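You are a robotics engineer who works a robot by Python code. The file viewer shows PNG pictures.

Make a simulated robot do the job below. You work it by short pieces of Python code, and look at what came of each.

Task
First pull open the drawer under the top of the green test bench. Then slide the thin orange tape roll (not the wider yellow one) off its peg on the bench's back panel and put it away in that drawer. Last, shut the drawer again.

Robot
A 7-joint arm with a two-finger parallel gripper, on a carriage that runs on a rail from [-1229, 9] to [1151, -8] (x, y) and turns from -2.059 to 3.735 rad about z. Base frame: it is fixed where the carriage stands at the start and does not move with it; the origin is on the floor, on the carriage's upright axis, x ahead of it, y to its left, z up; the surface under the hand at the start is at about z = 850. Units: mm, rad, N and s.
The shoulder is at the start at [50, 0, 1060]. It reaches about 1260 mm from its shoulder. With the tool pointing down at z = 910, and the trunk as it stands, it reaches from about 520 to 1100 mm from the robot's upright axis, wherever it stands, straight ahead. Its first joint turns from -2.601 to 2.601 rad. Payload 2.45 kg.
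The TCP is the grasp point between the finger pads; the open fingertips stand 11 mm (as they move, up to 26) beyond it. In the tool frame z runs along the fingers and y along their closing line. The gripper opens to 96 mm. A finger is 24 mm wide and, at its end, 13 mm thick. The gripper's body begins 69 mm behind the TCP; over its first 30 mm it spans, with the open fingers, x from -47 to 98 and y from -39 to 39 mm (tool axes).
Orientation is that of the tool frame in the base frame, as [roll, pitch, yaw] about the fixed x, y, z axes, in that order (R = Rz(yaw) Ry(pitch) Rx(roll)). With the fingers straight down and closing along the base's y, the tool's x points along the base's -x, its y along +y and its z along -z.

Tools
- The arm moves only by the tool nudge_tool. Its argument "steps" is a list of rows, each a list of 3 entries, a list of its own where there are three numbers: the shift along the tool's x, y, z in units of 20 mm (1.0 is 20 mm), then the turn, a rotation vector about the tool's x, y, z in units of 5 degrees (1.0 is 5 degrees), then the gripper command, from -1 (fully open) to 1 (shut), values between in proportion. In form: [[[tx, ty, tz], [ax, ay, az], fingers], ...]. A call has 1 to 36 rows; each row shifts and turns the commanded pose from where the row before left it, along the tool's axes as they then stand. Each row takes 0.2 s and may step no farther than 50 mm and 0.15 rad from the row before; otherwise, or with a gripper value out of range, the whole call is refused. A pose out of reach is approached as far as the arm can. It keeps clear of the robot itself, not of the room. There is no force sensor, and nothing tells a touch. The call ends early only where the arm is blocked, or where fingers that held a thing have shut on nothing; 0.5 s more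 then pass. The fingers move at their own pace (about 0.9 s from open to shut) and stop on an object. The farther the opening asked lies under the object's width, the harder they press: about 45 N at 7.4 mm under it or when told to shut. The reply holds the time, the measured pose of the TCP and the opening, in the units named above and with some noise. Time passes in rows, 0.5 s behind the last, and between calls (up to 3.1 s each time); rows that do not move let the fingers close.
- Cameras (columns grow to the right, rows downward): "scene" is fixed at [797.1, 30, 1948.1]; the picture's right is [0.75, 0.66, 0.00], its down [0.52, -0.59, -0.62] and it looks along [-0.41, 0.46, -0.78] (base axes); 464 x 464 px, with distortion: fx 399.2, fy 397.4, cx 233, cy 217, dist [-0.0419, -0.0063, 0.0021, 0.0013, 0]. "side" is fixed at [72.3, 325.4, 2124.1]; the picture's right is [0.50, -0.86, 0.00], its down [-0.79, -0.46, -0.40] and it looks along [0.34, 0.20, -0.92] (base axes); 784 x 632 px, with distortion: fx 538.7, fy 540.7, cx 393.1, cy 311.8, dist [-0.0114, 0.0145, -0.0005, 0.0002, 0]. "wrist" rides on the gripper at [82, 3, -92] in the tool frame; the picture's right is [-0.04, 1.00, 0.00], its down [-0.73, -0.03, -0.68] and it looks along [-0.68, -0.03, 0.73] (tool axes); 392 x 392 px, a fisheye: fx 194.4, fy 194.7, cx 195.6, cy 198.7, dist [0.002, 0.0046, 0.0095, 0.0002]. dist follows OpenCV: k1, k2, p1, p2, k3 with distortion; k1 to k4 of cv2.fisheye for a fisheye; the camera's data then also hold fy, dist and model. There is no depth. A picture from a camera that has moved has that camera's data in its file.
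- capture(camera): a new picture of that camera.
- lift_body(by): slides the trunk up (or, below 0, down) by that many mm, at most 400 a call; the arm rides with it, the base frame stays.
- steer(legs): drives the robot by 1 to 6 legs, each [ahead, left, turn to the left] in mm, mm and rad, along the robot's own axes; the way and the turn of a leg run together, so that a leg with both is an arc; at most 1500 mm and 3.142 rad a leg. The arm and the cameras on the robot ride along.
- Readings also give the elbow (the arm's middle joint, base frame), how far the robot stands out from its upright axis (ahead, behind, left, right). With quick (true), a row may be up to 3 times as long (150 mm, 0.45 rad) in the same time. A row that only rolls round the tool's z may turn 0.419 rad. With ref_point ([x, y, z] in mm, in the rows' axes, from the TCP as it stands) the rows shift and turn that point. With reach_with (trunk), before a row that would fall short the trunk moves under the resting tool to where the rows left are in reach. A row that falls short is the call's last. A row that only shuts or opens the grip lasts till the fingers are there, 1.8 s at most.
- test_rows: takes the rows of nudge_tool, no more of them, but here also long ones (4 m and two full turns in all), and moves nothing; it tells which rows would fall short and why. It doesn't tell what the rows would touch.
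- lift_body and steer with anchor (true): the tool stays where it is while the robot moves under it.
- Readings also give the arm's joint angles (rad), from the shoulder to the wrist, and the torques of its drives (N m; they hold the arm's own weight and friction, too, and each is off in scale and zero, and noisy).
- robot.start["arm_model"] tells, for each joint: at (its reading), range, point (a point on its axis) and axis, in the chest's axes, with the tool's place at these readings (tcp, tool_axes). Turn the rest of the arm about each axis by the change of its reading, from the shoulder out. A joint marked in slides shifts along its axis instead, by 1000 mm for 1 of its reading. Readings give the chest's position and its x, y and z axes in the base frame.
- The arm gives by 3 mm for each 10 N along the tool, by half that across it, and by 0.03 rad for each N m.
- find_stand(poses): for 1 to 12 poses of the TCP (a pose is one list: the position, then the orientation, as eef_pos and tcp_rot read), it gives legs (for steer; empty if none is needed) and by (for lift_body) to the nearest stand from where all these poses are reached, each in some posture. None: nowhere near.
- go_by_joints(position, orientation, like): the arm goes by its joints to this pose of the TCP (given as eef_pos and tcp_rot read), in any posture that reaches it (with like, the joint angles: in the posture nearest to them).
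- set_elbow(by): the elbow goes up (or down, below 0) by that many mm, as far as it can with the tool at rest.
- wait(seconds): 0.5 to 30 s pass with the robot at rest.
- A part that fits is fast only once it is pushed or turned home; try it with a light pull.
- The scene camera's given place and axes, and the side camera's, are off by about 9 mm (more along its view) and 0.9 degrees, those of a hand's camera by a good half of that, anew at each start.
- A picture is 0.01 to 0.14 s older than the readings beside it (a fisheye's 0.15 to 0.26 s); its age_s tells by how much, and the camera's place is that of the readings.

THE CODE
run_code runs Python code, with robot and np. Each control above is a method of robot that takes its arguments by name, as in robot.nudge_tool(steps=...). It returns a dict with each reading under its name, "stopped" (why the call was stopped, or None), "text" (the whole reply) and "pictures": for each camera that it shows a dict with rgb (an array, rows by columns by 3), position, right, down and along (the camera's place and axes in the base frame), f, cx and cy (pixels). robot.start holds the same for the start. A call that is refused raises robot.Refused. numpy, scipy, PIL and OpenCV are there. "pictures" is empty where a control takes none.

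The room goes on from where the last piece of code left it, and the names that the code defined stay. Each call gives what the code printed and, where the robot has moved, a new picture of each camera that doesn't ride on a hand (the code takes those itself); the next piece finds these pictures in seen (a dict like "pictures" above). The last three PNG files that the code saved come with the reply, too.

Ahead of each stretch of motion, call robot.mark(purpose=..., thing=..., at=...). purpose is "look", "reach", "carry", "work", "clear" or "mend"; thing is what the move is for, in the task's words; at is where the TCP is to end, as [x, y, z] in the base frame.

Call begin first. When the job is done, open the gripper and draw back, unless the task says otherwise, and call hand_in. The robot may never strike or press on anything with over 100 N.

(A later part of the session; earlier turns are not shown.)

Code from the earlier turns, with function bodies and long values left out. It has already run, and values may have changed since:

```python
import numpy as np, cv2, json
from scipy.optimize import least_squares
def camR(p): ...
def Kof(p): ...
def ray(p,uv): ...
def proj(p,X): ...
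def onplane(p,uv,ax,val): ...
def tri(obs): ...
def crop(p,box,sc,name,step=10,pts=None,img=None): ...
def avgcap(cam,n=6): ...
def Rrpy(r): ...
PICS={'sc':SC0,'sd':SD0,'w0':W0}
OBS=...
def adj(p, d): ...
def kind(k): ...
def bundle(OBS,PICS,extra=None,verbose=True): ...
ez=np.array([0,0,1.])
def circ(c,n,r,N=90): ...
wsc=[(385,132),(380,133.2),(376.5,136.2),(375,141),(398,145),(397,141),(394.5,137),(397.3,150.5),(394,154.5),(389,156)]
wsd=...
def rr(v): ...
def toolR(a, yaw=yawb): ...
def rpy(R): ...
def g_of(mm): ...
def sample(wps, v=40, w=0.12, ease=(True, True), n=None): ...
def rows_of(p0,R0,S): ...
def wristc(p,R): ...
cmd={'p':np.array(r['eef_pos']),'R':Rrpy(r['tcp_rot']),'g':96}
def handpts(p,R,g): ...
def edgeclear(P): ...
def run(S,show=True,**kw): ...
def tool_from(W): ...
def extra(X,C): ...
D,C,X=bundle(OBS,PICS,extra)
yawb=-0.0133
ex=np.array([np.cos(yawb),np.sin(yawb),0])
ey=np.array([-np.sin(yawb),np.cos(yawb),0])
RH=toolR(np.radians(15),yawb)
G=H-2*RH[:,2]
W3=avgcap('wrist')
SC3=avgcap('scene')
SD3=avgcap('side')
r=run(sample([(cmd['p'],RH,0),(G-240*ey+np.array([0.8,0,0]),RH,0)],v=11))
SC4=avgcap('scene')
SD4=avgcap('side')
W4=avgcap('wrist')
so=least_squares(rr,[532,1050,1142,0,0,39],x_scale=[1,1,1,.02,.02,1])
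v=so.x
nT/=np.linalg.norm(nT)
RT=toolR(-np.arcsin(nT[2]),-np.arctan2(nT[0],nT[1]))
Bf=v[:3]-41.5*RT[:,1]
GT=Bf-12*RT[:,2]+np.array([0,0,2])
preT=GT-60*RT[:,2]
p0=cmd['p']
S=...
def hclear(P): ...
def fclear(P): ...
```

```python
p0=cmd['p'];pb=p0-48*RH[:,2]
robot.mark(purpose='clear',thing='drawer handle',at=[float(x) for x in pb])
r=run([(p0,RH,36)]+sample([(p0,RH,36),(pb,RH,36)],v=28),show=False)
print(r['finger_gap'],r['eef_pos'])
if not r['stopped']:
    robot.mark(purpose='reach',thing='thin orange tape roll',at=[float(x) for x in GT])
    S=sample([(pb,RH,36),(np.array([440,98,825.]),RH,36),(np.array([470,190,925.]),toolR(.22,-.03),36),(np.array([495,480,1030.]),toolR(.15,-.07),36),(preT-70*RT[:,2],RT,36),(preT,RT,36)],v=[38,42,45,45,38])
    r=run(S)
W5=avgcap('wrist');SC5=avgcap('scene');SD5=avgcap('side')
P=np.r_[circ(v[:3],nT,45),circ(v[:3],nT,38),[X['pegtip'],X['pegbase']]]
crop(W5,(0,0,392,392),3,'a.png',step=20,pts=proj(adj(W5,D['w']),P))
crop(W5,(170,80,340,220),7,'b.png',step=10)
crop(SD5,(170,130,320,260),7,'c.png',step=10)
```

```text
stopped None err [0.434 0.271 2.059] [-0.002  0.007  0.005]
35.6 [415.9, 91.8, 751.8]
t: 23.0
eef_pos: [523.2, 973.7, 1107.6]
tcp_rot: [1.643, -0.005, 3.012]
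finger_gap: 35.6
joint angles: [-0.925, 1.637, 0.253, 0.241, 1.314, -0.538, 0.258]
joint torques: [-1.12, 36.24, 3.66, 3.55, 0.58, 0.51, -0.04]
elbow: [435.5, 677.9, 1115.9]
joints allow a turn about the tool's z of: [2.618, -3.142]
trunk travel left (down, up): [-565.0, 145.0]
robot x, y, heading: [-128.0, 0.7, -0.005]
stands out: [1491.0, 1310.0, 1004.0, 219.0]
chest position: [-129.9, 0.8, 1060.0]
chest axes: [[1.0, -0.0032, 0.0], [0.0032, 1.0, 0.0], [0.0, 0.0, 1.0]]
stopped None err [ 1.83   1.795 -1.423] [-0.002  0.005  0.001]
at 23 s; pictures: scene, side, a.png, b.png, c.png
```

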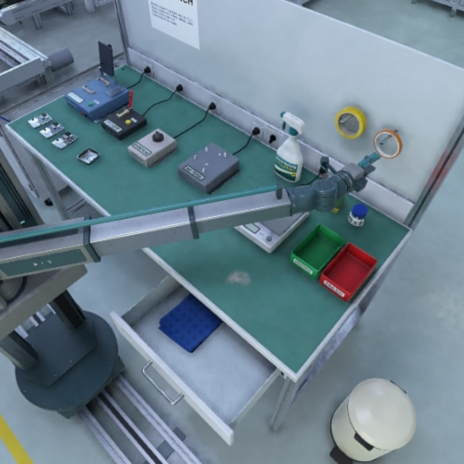

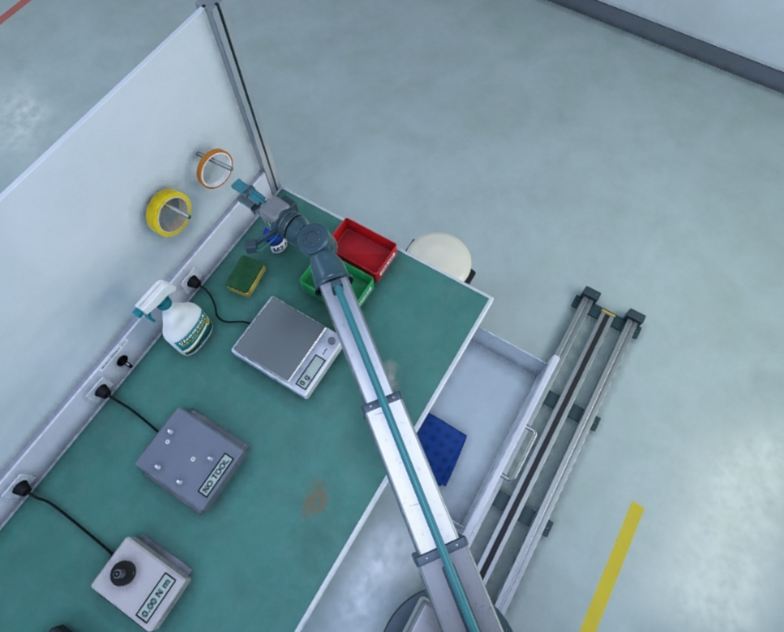

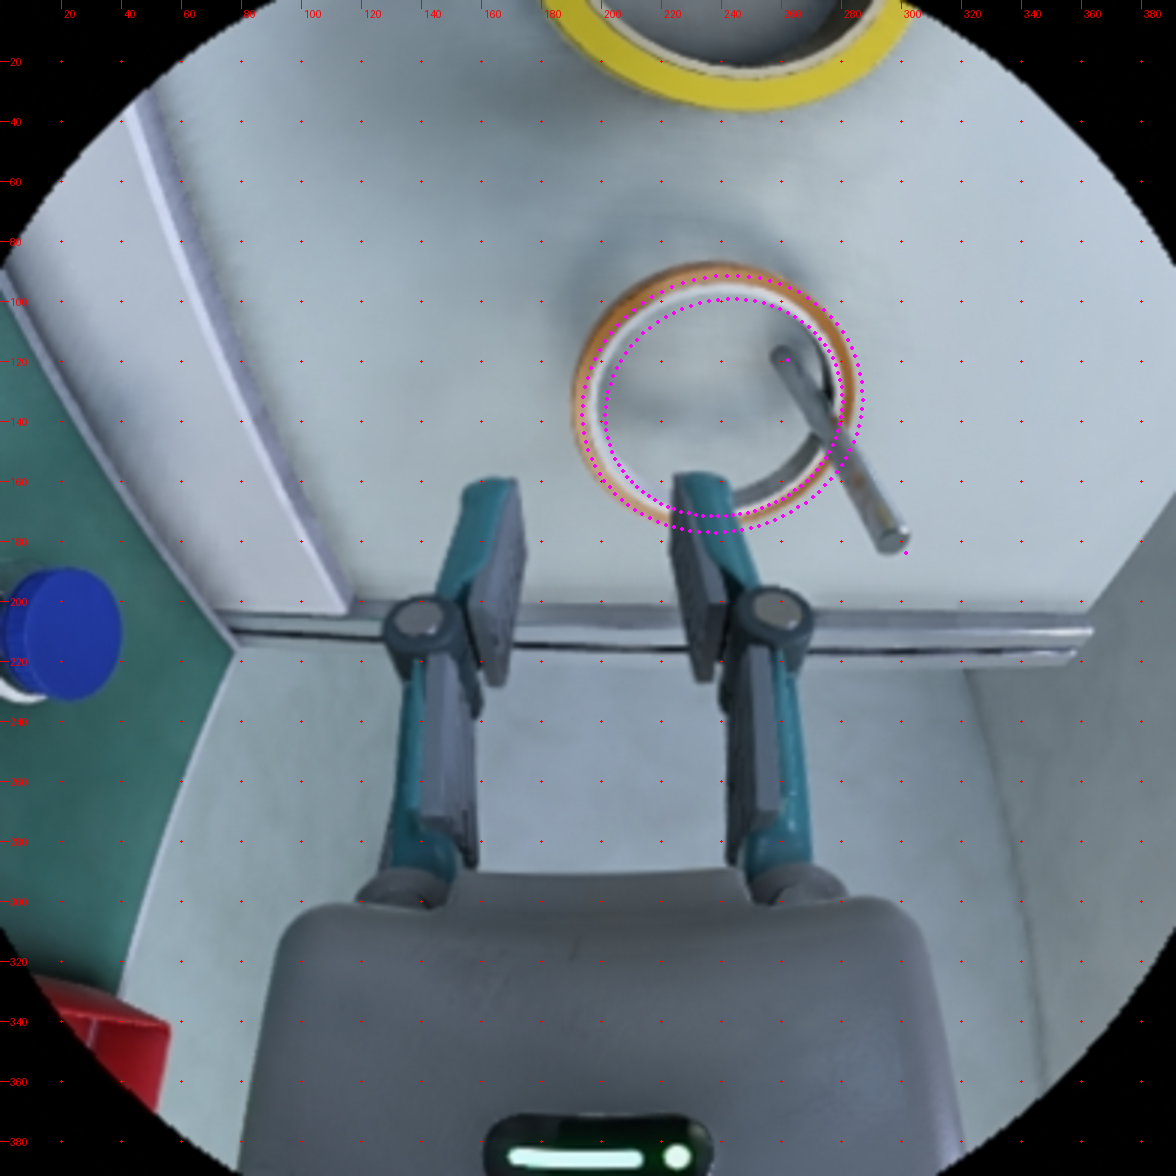

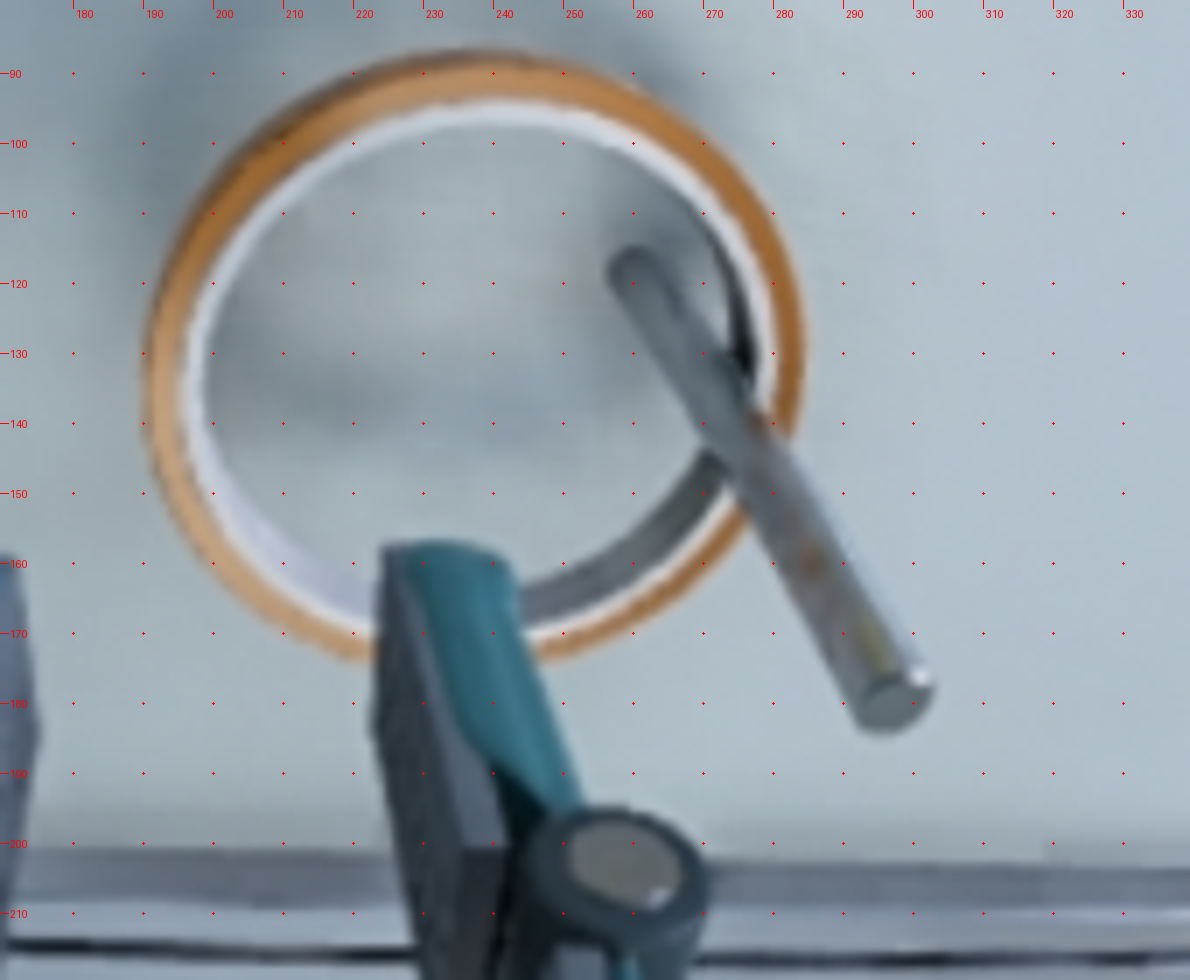

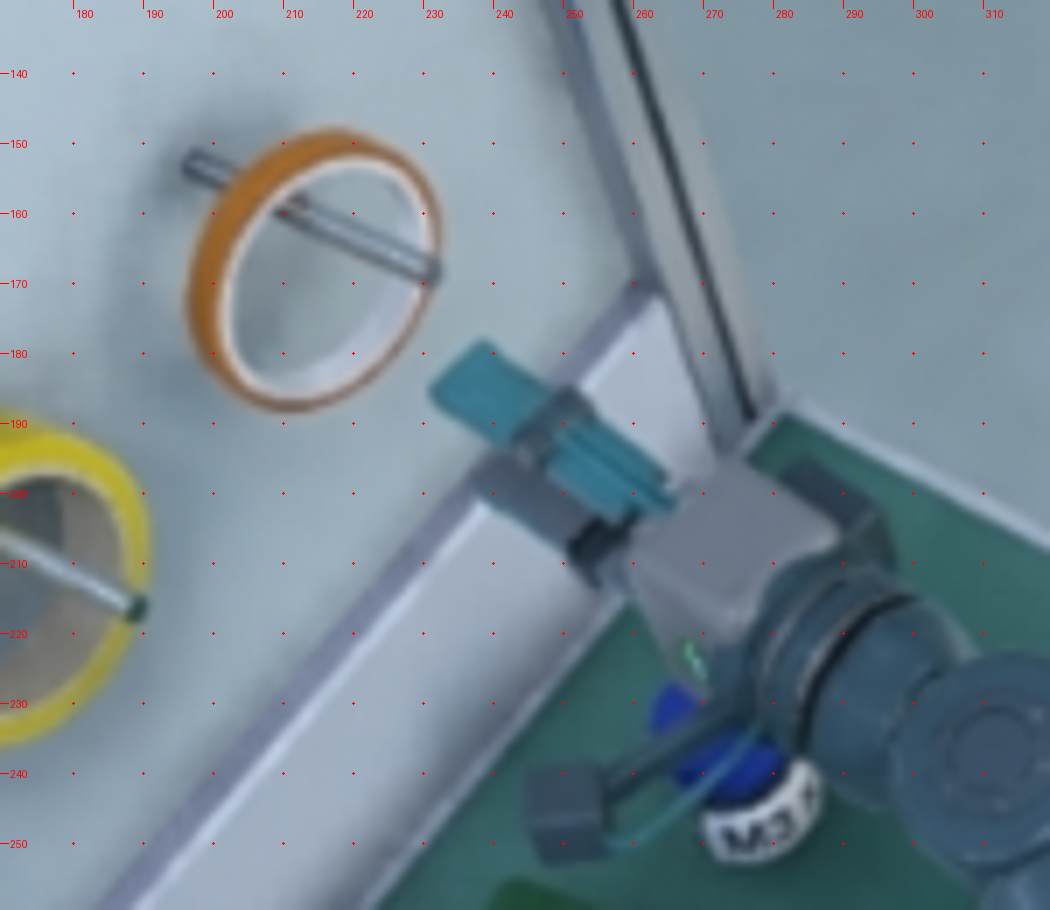

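```python
from scipy.ndimage import map_coordinates
PICS['w5']=W5;p5,R5=tool_from(W5);print(p5)
OBS['pegtip']['w5']=(297,180.3);OBS['pegbase']['w5']=(260,118.5);OBS['cap']['w5']=(24.5,210.5);OBS['matBR']['w5']=(78,217)
def extra2(X,C):
    q=proj(C['sd'],p5+R5@np.array([0,28,23.5]))[0]-np.array([235,182])
    return extra(X,C)+list(q/1.0)
D,C,X=bundle(OBS,PICS,extra2,verbose=False);print(np.round(extra2(X,C),1))
for k in D: print(k,np.round(np.degrees(D[k][:3]),2),np.round(D[k][3:],1))
for n_ in('pegtip','pegbase','cap','matBR','barM','postL','postR'): print(n_,X[n_],{c:round(float(np.linalg.norm(proj(C[c],X[n_])[0]-OBS[n_][c])),1) for c in OBS[n_]})
def orange_edges(W,c0,angs,r0,r1):
    im=W['rgb'].astype(float);o=im[...,0]-im[...,2];inn=[];out=[]
    for a in np.radians(angs):
        t=np.arange(r0,r1,.1);u=c0[0]+t*np.cos(a);w_=c0[1]+t*np.sin(a)
        f=map_coordinates(o,[w_,u],order=1);k=f.argmax()
        if f[k]<25: continue
        th=(f[k]-15)/2;i=k;j=k
        while i>0 and f[i]>th:i-=1
        while j<len(t)-1 and f[j]>th:j+=1
        inn.append((u[i],w_[i]));out.append((u[j],w_[j]))
    return np.array(inn),np.array(out)
inn,out=orange_edges(W5,(238,132),list(range(35,72,6))+list(range(120,362,6)),28,56)
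def dist2(q,ps): return [np.min(np.linalg.norm(q-p,axis=1)) for p in ps]
def rr2(v):
    n=np.array([v[3],1,v[4]]);P=circ(v[:3],n,v[5]-1.2,1500)
    return dist2(proj(C['sc'],P),wsc)+dist2(proj(C['sd'],P),wsd)+dist2(proj(C['w5'],circ(v[:3],n,v[5],3000)),inn)
so=least_squares(rr2,[530,1046,1141,.13,-.07,41],x_scale=[1,1,1,.02,.02,1]);v=so.x;print(v,np.sqrt(np.mean(so.fun**2)))
nT=np.array([v[3],1,v[4]]);nT/=np.linalg.norm(nT)
P=np.r_[circ(v[:3],nT,45.5),circ(v[:3],nT,38),circ(v[:3]+12*nT,nT,38),circ(v[:3]+12*nT,nT,45.5)]
crop(W5,(180,80,310,190),9,'a.png',pts=proj(C['w5'],P))
crop(SD5,(188,140,243,195),16,'b.png',pts=proj(C['sd'],P))
```

```text
[ 524.171  971.997 1107.237]
[-0.2 -0.2  0.3  0.3  0.3 -0.3  0.6  0.3 -0.  -0.1 -0.5  0.4 -0.4 -0.3 -0.   0.4]
sc [-0.31 -0.27  0.34] [ 2.8 -2.8  2.8]
sd [ 0.21 -0.08  0.5 ] [-1.1 -1.2  3.9]
w [ 0.7  -0.03  0.25] [-1.4  1.  -0.3]
pegtip [ 530.025  992.815 1182.036] {'sc': 0.1, 'sd': 0.0, 'w1': 0.4, 'w5': 0.1}
pegbase [ 530.92  1091.567 1170.056] {'sc': 0.4, 'sd': 0.2, 'w1': 0.6, 'w5': 0.1}
cap [549.996 967.109 917.713] {'sc': 0.4, 'sd': 0.5, 'w5': 0.1}
matBR [ 710.757 1064.407  848.398] {'sc': 0.1, 'sd': 0.1, 'w5': 0.1}
barM [418.181 380.564 736.398] {'sc': 0.1, 'sd': 0.3, 'w1': 0.1}
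postL [349.362 419.303 736.528] {'sc': 0.2, 'w1': 0.3}
postR [488.875 417.868 736.38 ] {'sc': 0.1, 'w1': 0.2}
[ 529.847 1048.528 1141.351    0.132   -0.085   41.478] 0.15707417936016316
at 23 s; pictures: a.png, b.png
```

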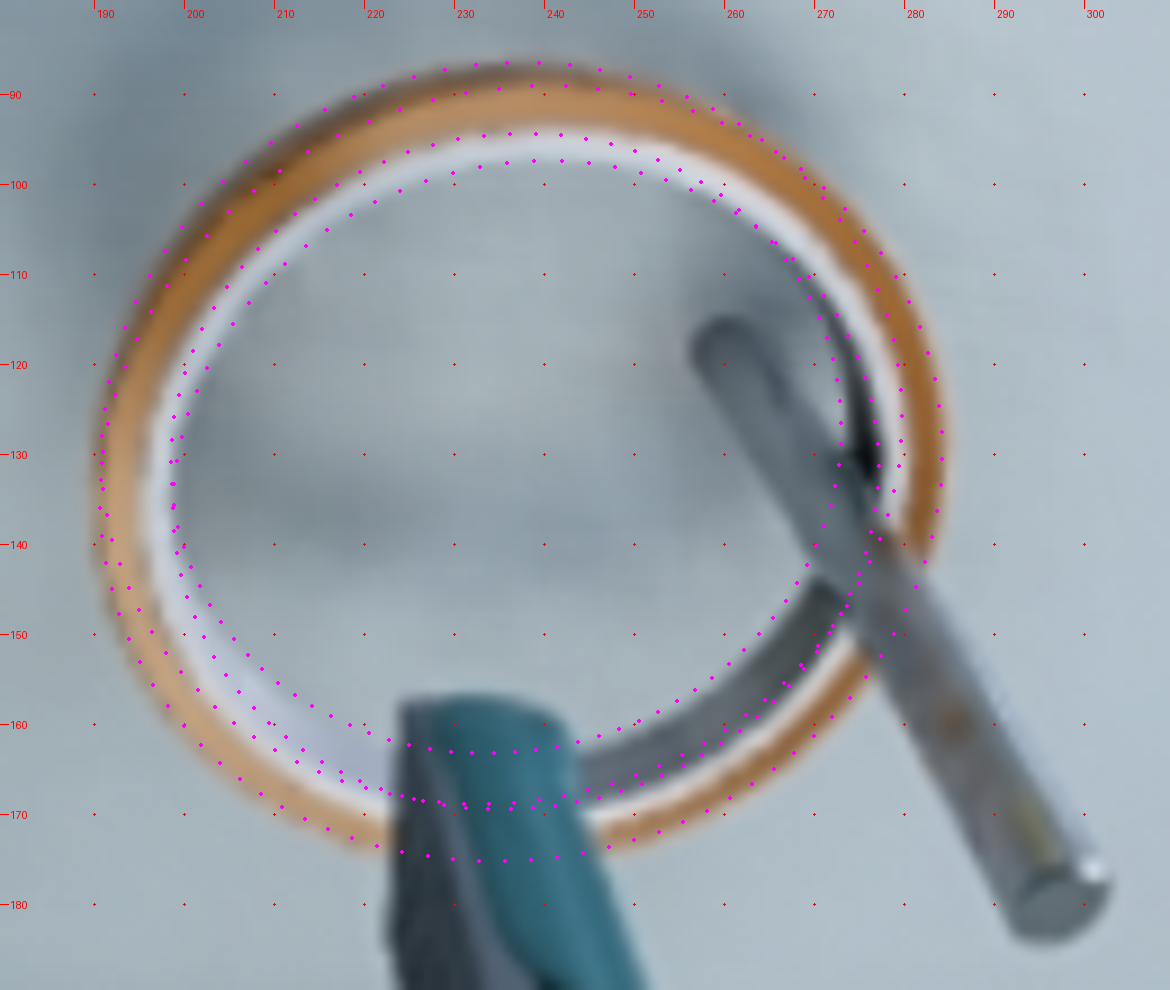

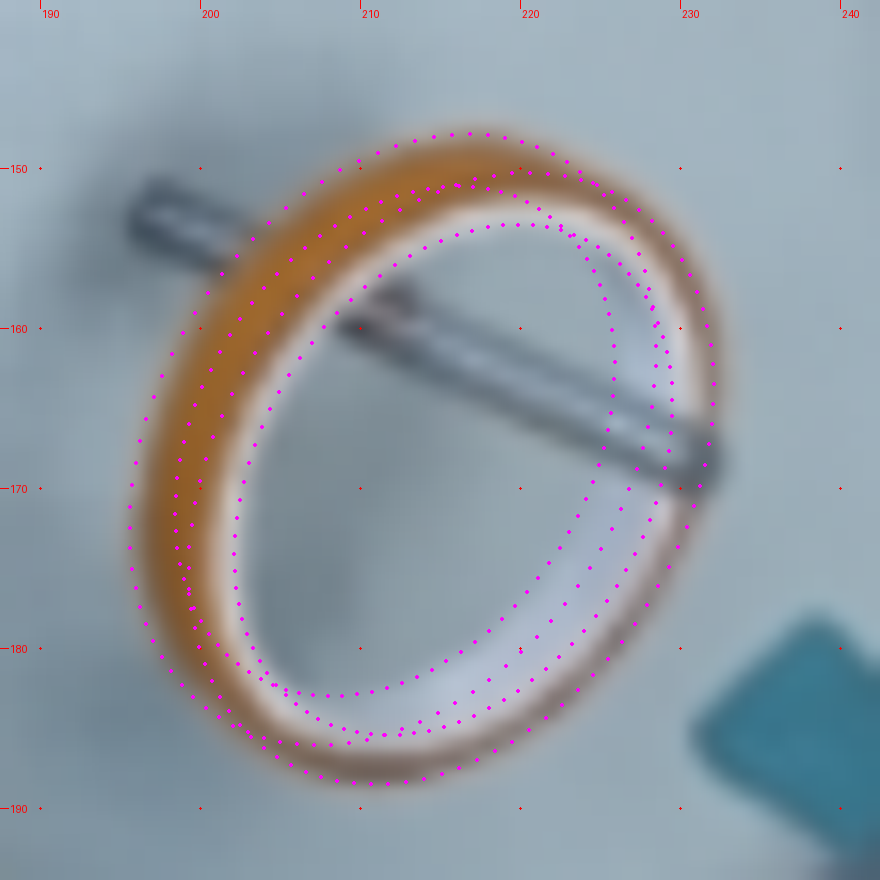

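```python
RT=toolR(-np.arcsin(nT[2]),-np.arctan2(nT[0],nT[1]))
Bf=v[:3]-41.3*RT[:,1]
GT=Bf-11*RT[:,2]+3*RT[:,1];print(GT)
cmd['p']=(cmd['p']+np.array(r['eef_pos'])+p5)/3
robot.mark(purpose='reach',thing='thin orange tape roll',at=[float(x) for x in GT])
r=run(sample([(cmd['p'],cmd['R'],36),(GT,RT,27)],v=20))
e=np.array(r['eef_pos'])-GT
if not r['stopped'] and np.linalg.norm(e)<5:
    if np.linalg.norm(e)>2: cmd['p']=GT+.7*e
    r=run([(GT,RT,20),(GT,RT,0)] if np.linalg.norm(e)>2 else [(GT,RT,0)])
W6=avgcap('wrist');SD6=avgcap('side');SC6=avgcap('scene')
crop(W6,(0,0,392,392),3,'a.png',step=20)
crop(SD6,(170,130,300,240),8,'c.png',step=10)
```

```text
[ 527.987 1034.458 1104.116]
t: 24.7
eef_pos: [527.0, 1034.7, 1104.2]
tcp_rot: [1.655, -0.004, 3.011]
finger_gap: 27.3
joint angles: [-0.958, 1.634, 0.279, 0.267, 1.279, -0.506, 0.29]
joint torques: [-1.1, 38.23, 3.65, 3.27, 0.51, 0.58, 0.01]
elbow: [444.2, 738.5, 1116.6]
joints allow a turn about the tool's z of: [2.618, -3.316]
trunk travel left (down, up): [-565.0, 145.0]
robot x, y, heading: [-128.0, 0.6, -0.005]
stands out: [1491.0, 1310.0, 1065.0, 219.0]
chest position: [-129.9, 0.9, 1059.9]
chest axes: [[1.0, -0.0032, 0.0], [0.0032, 1.0, 0.0], [0.0, 0.0, 1.0]]
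stopped None err [-0.987  0.242  0.084] [0.001 0.004 0.001]
t: 25.6
eef_pos: [527.0, 1034.8, 1104.1]
tcp_rot: [1.655, -0.004, 3.011]
finger_gap: 10.3
joint angles: [-0.958, 1.634, 0.279, 0.267, 1.279, -0.506, 0.29]
joint torques: [-0.61, 39.04, 3.61, 3.09, 0.54, 0.49, 0.0]
elbow: [444.2, 738.5, 1116.6]
joints allow a turn about the tool's z of: [2.618, -3.316]
trunk travel left (down, up): [-565.0, 145.0]
robot x, y, heading: [-128.0, 0.6, -0.005]
stands out: [1491.0, 1310.0, 1064.0, 218.0]
chest position: [-129.9, 0.9, 1059.9]
chest axes: [[1.0, -0.0032, 0.0], [0.0032, 1.0, 0.0], [0.0, 0.0, 1.0]]
stopped None err [-0.987  0.342 -0.016] [0.001 0.004 0.001]
at 26 s; pictures: scene, side, a.png, c.png
```

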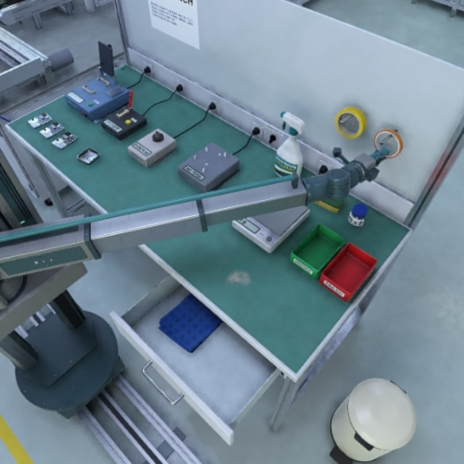

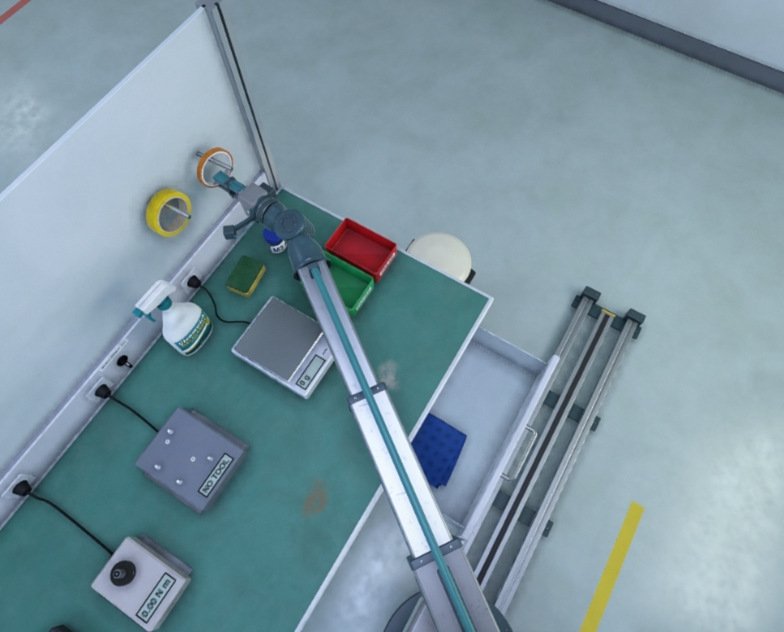

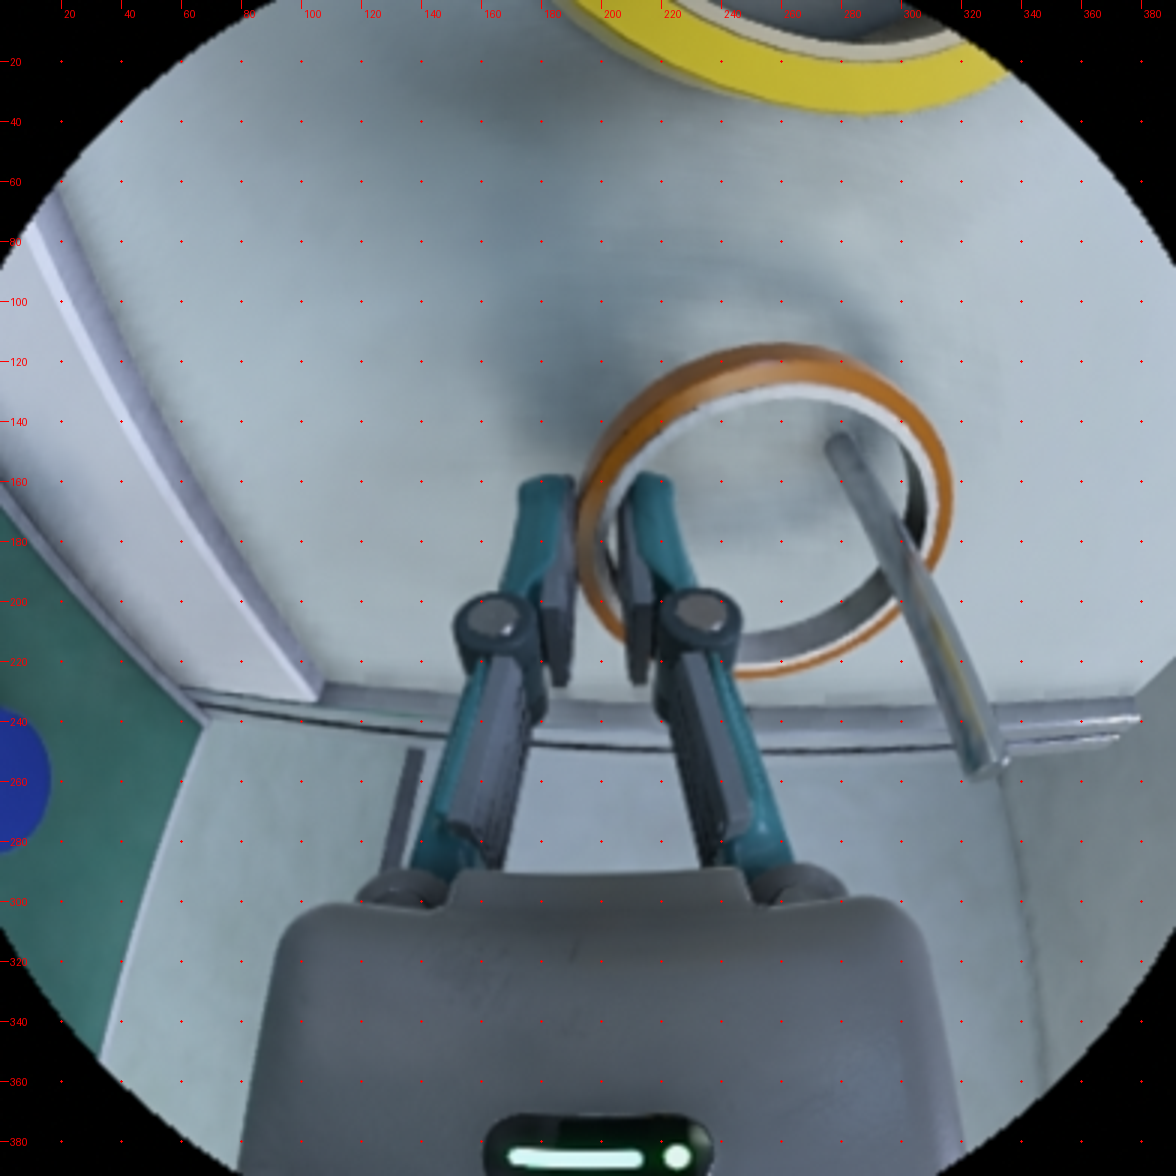

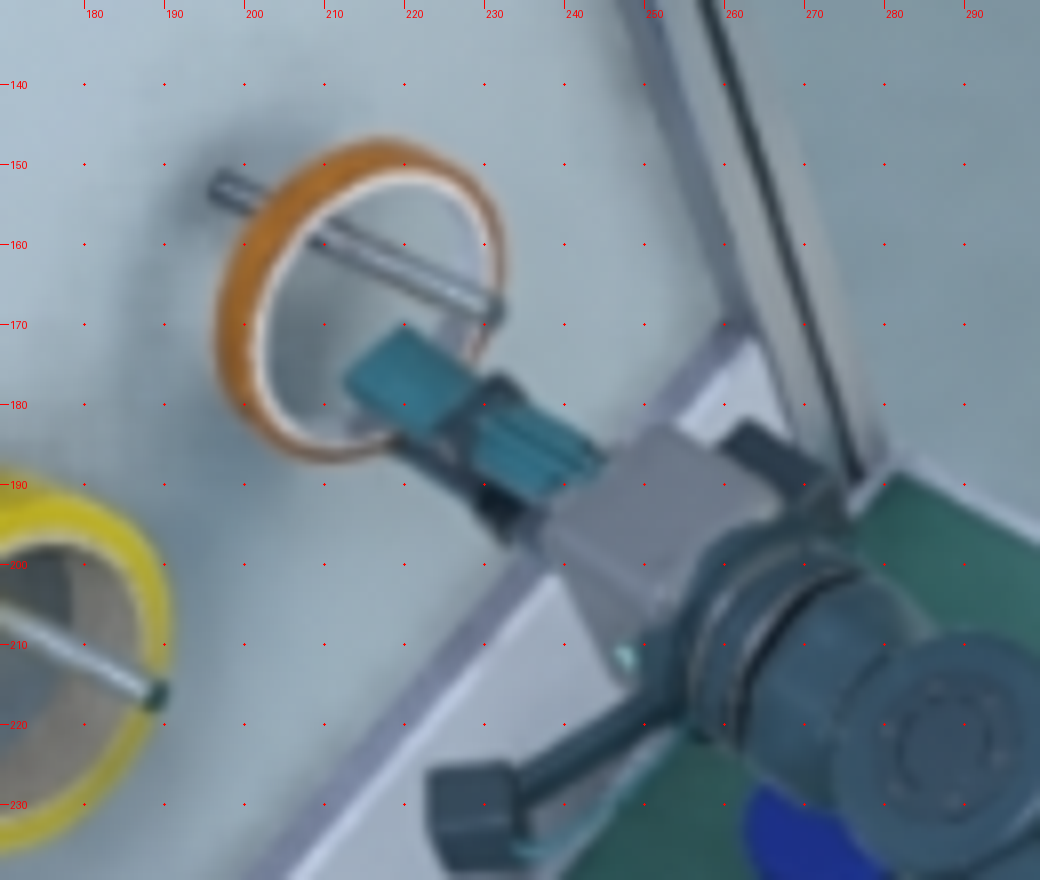

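```python
RD=toolR(np.pi/2,yawb)
pd=X['pegtip']-X['pegbase'];pd/=np.linalg.norm(pd)
hov=np.array([520,272,770.])
wps=[(GT,RT,0),(GT+20*pd+9*ez,RT,0),(GT+105*pd+14*ez,RT,0),(np.array([522,600,1075.]),toolR(.75,-.07),0),(np.array([520,315,965.]),toolR(1.45,-.02),0),(np.array([520,272,885.]),RD,0),(hov,RD,0)]
S=sample(wps,v=[14,24,42,42,34,32])
ringT=np.array([(45.5*np.cos(t),41.3+45.5*np.sin(t),z) for t in np.linspace(0,6.283,60) for z in(11,23)]+[(38.5*np.cos(t),41.3+38.5*np.sin(t),z) for t in np.linspace(0,6.283,60) for z in(11,23)])
def pegclear(P):
    t=np.clip((P-X['pegbase'])@pd,0,100);return np.min(np.linalg.norm(P-X['pegbase']-np.outer(t,pd),axis=1))-4
pc=[round(pegclear(p+ringT@R.T)) for p,R,g in S];ec=[round(edgeclear(np.r_[p+ringT@R.T,handpts(p,R,10)])) for p,R,g in S]
tr=robot.test_rows(steps=rows_of(cmd['p'],cmd['R'],S))['text'];mx=max(np.linalg.norm(x[0])*20 for x in rows_of(cmd['p'],cmd['R'],S))
print(len(S),pc,ec,tr,mx)
if len(S)<=36 and min(pc)>=2 and min(ec)>=30 and tr.startswith('every') and mx<50:
    robot.mark(purpose='carry',thing='thin orange tape roll',at=[520,272,703])
    r=run(S)
    W7=avgcap('wrist');SD7=avgcap('side');SC7=avgcap('scene')
    crop(W7,(0,0,392,392),3,'a.png',step=20)
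    crop(SC7,(100,260,300,464),6,'b.png',step=10)
    crop(SD7,(380,310,570,550),5,'c.png',step=10)
```

```text
29 [6, 10, 14, 17, 20, 32, 52, 78, 109, 145, 184, 225, 266, 306, 345, 387, 433, 479, 523, 566, 602, 634, 665, 693, 709, 723, 740, 752, 758] [218, 223, 229, 234, 239, 242, 245, 248, 246, 238, 228, 218, 208, 197, 187, 176, 163, 149, 134, 126, 115, 94, 66, 46, 39, 39, 43, 56, 64] every row is in reach 46.13331228745055
t: 31.9
eef_pos: [516.0, 271.9, 771.1]
tcp_rot: [-3.139, -0.008, 3.127]
finger_gap: 10.3
joint angles: [-0.429, 1.461, 0.105, 0.096, 0.0, -1.468, 0.44]
joint torques: [-0.25, 24.96, -3.67, -2.34, -0.12, 0.1, -0.07]
elbow: [429.7, 231.5, 1000.2]
joints allow a turn about the tool's z of: [2.443, -3.316]
trunk travel left (down, up): [-565.0, 145.0]
robot x, y, heading: [-128.0, 0.6, -0.005]
stands out: [1491.0, 1310.0, 332.0, 219.0]
chest position: [-129.9, 0.9, 1060.0]
chest axes: [[1.0, -0.0032, 0.0], [0.0032, 1.0, 0.0], [0.0, 0.0, 1.0]]
stopped None err [-4.  -0.1  1.1] [-0.002  0.008 -0.001]
at 32 s; pictures: scene, side, a.png, b.png, c.png
```

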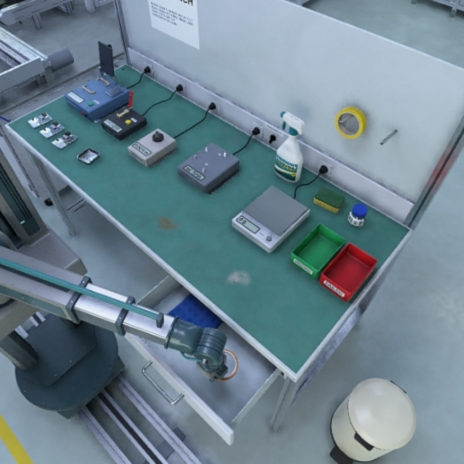

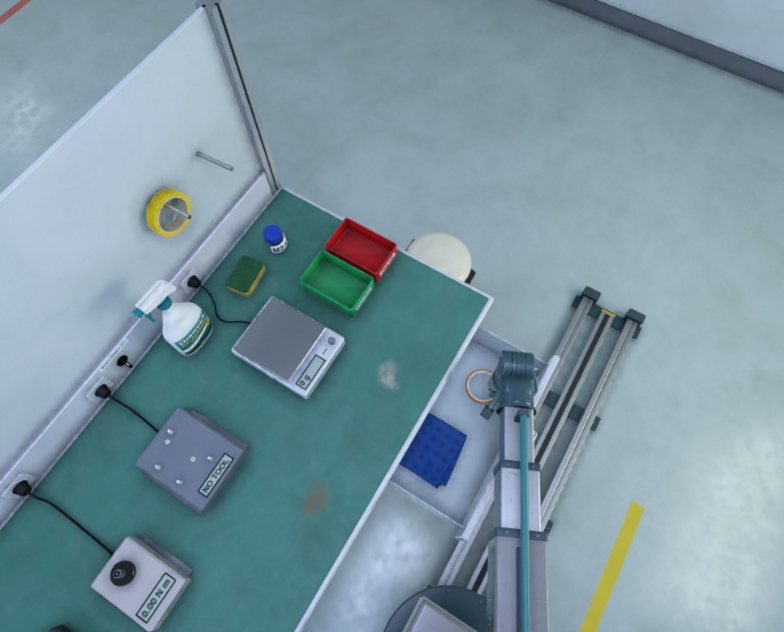

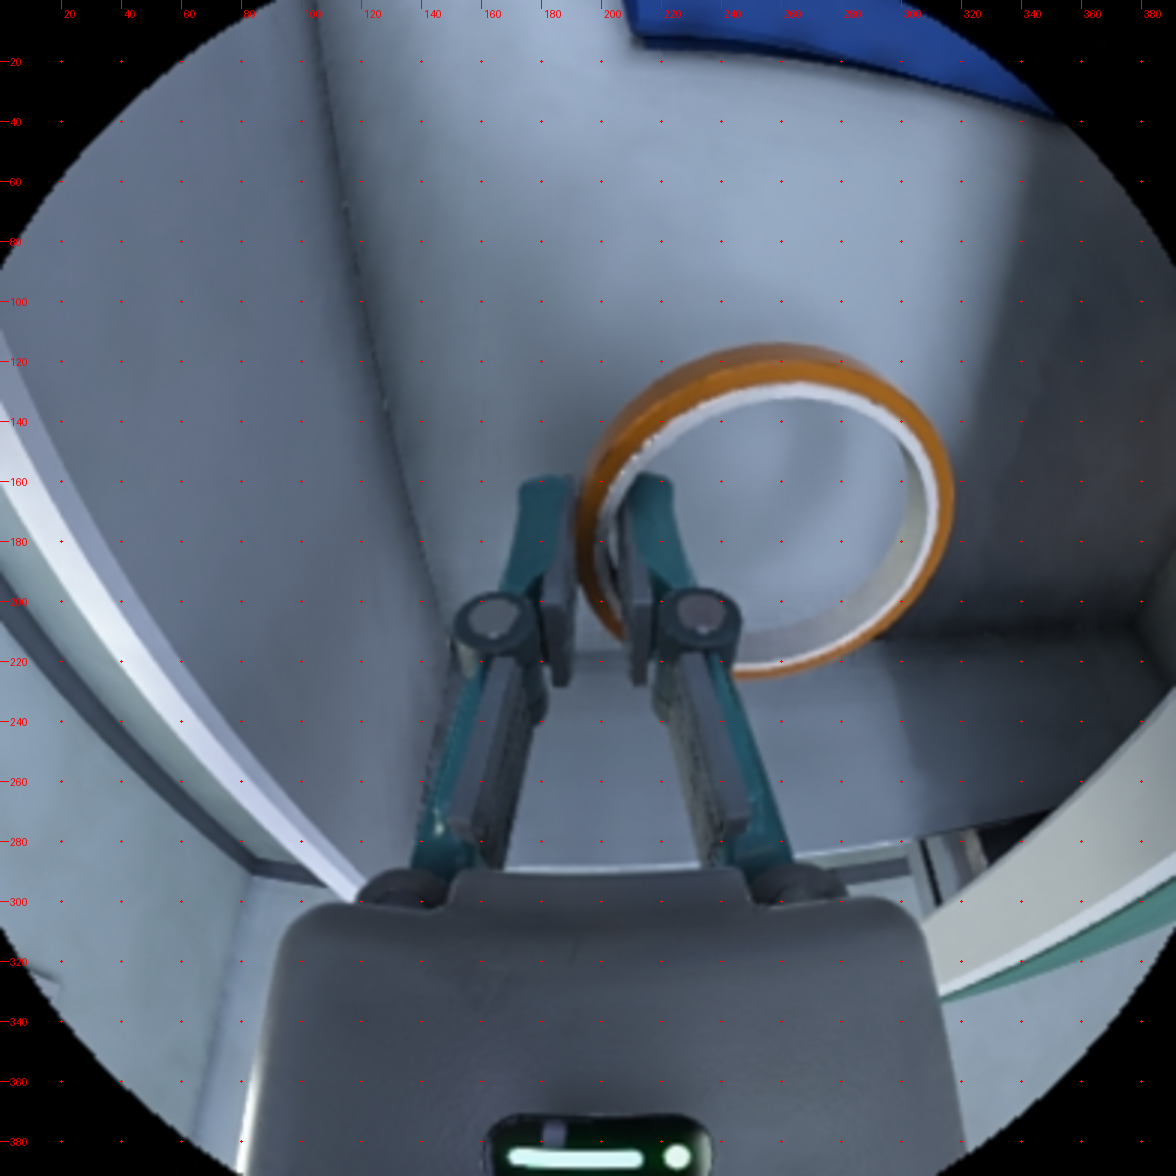

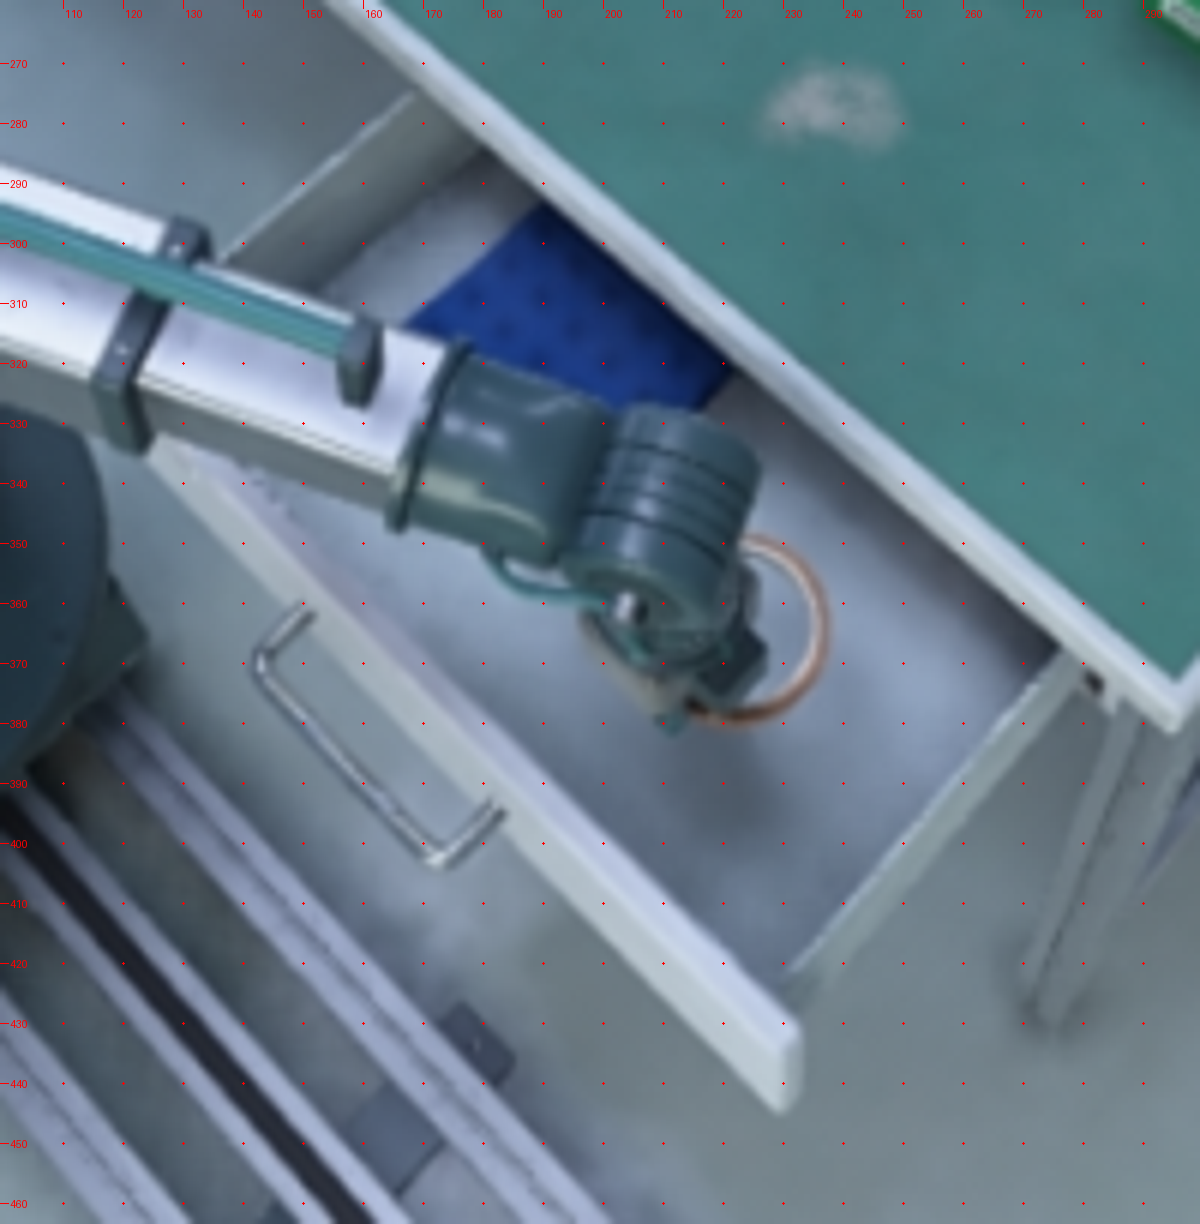

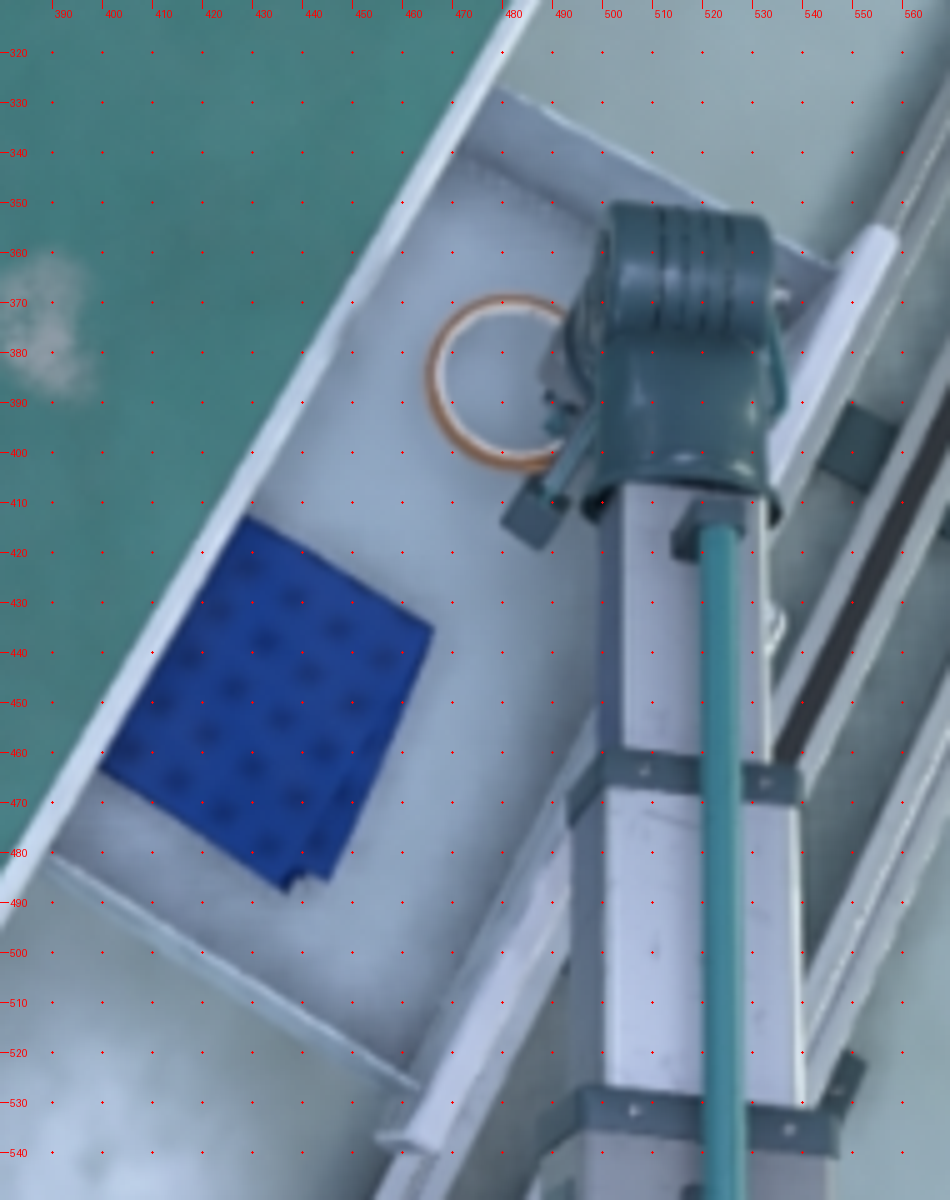

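```python
w7=adj(W7,D['w']);print(tool_from(W7)[0])
def line2(obs,axis):
    # point on a line parallel to axis seen at several pixels
    A=[];b=[]
    for p,uv in obs:
        o,d=ray(p,uv);n=np.cross(d,axis);n/=np.linalg.norm(n);A.append(n);b.append(n@o)
    A.append(axis);b.append(axis@np.array([520,272,700.]))
    x=np.linalg.lstsq(np.array(A),np.array(b),rcond=None)[0];return x,np.round(np.array(A)@x-b,1)
print('floor/right',line2([(w7,(200,217.5)),(w7,(300,212.5)),(C['sd'],(470,338.5)),(C['sd'],(537,375))],ey))
print('top/right',line2([(w7,(200,288)),(w7,(290,280.5)),(C['sd'],(485,329.5)),(C['sd'],(540,360)),(C['sc'],(250,398.5))],ey))
print('floor/front',line2([(w7,(115,68)),(w7,(128,135)),(C['sd'],(461.5,522)),(C['sd'],(498,451))],ex))
for uv in((104.5,10),(115,68),(128,135),(146,200)): print([onplane(w7,uv,2,z)[:2] for z in(670,675,680,685)])
print('cloth',tri([(C['sc'],(191.3,352)),(C['sd'],(466.3,435)),(w7,(211,14))]))
def stretch(p,box):
    im=p['rgb'].astype(float);c=im[box[1]:box[3],box[0]:box[2]];lo,hi=np.percentile(c,[2,98]);return np.clip((im-lo)/(hi-lo)*255,0,255).astype(np.uint8)
b=(130,180,392,300);crop(W7,b,5,'a.png',img=stretch(W7,b))
b=(455,320,565,420);crop(SD4,b,10,'b.png',img=stretch(SD4,b))
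```

```text
[517.3   272.344 771.299]
floor/right (array([648.695, 270.288, 674.131]), array([-1.2,  1.2,  0.9, -0.9,  0. ]))
top/right (array([646.075, 270.323, 784.231]), array([ 0.2,  0.7, -1.1, -0.4,  1.2,  0. ]))
floor/front (array([518.941, 192.373, 664.001]), array([ 0.1, -0.1, -0.5,  0.5, -0. ]))
[array([380.859, 194.583]), array([382.267, 196.678]), array([383.674, 198.773]), array([385.082, 200.868])]
[array([440.906, 195.949]), array([440.759, 198.009]), array([440.613, 200.068]), array([440.466, 202.127])]
[array([516.378, 194.812]), array([514.278, 196.901]), array([512.178, 198.99 ]), array([510.078, 201.079])]
[array([615.862, 195.332]), array([611.187, 197.408]), array([606.512, 199.483]), array([601.837, 201.559])]
cloth (array([400.986, 288.925, 683.929]), [3.1, 2.6, 1.5])
at 32 s; pictures: a.png, b.png
```

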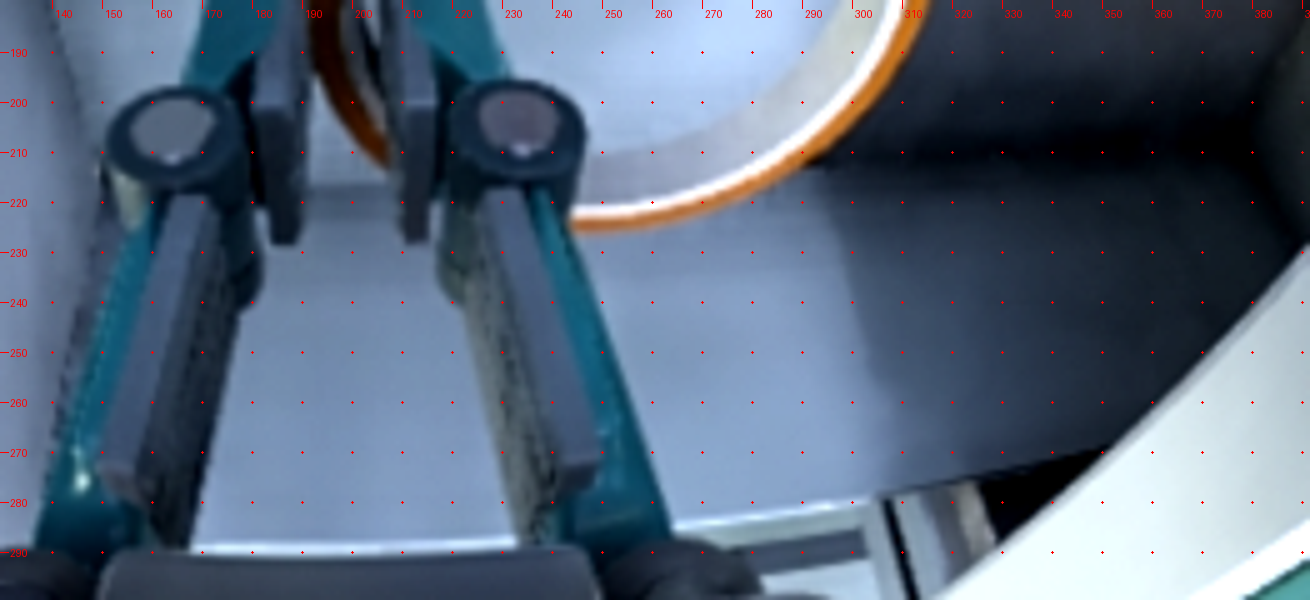

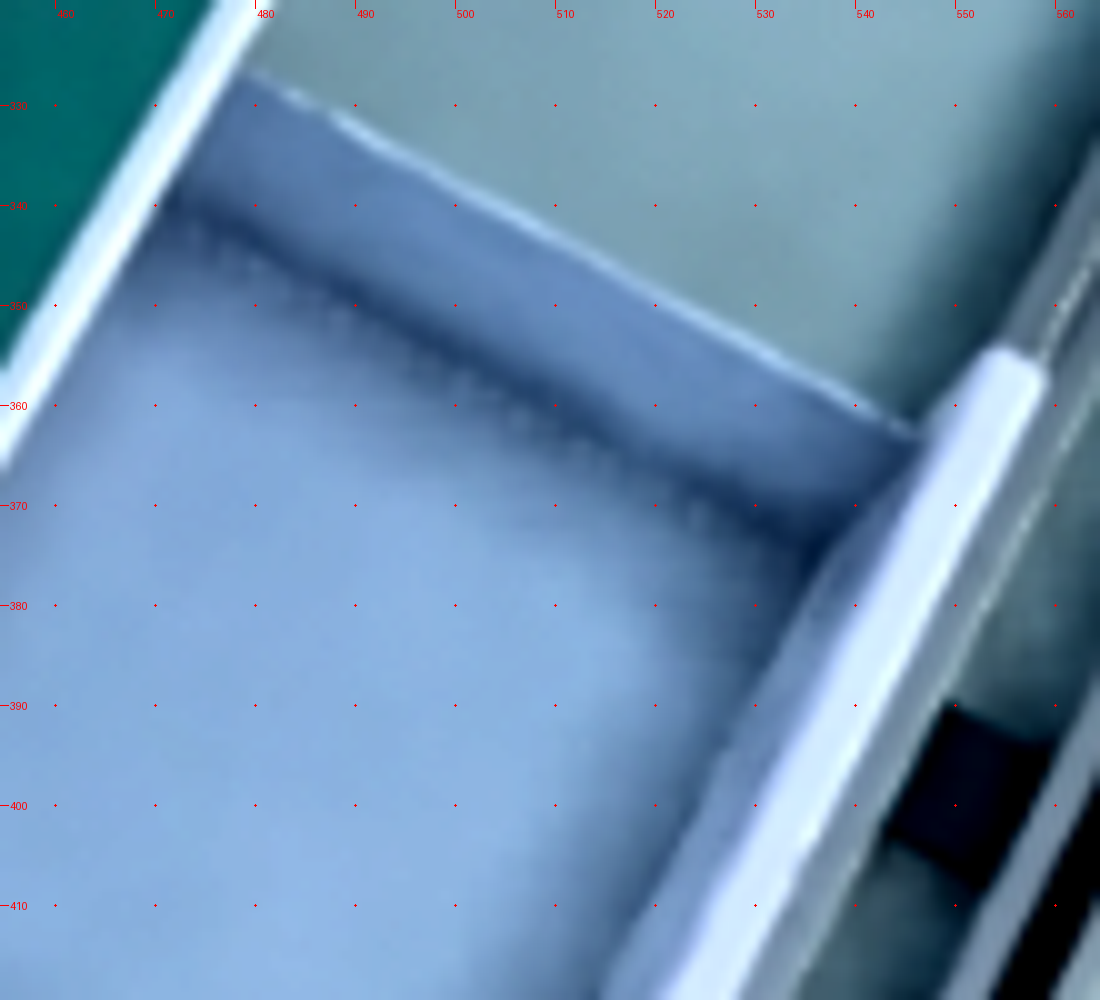

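```python
cmd['p']=np.array([517,272,771.])
PL=np.array([517,272,702.])
r=run(sample([(cmd['p'],RD,0),(PL+12*ez,RD,0),(PL,RD,0)],v=[22,9]))
W8=avgcap('wrist');w8=adj(W8,D['w']);print(tool_from(W8)[0])
crop(W8,(0,0,392,392),3,'a.png',step=20)
b=(100,200,392,320);crop(W8,b,5,'b.png',img=stretch(W8,b))
```

```text
t: 33.5
eef_pos: [517.3, 271.1, 703.3]
tcp_rot: [-3.139, -0.008, 3.127]
finger_gap: 10.3
joint angles: [-0.428, 1.36, 0.11, 0.101, 0.0, -1.368, 0.438]
joint torques: [-0.57, 24.89, -7.8, -5.4, -0.17, 0.08, -0.04]
elbow: [429.4, 231.0, 939.3]
joints allow a turn about the tool's z of: [2.443, -3.316]
trunk travel left (down, up): [-565.0, 145.0]
robot x, y, heading: [-128.0, 0.6, -0.005]
stands out: [1491.0, 1310.0, 332.0, 219.0]
chest position: [-129.9, 0.9, 1060.0]
chest axes: [[1.0, -0.0032, 0.0], [0.0032, 1.0, 0.0], [0.0, 0.0, 1.0]]
stopped None err [ 0.3 -0.9  1.3] [-0.002  0.008 -0.001]
[518.236 271.915 702.947]
at 34 s; pictures: scene, side, a.png, b.png
```

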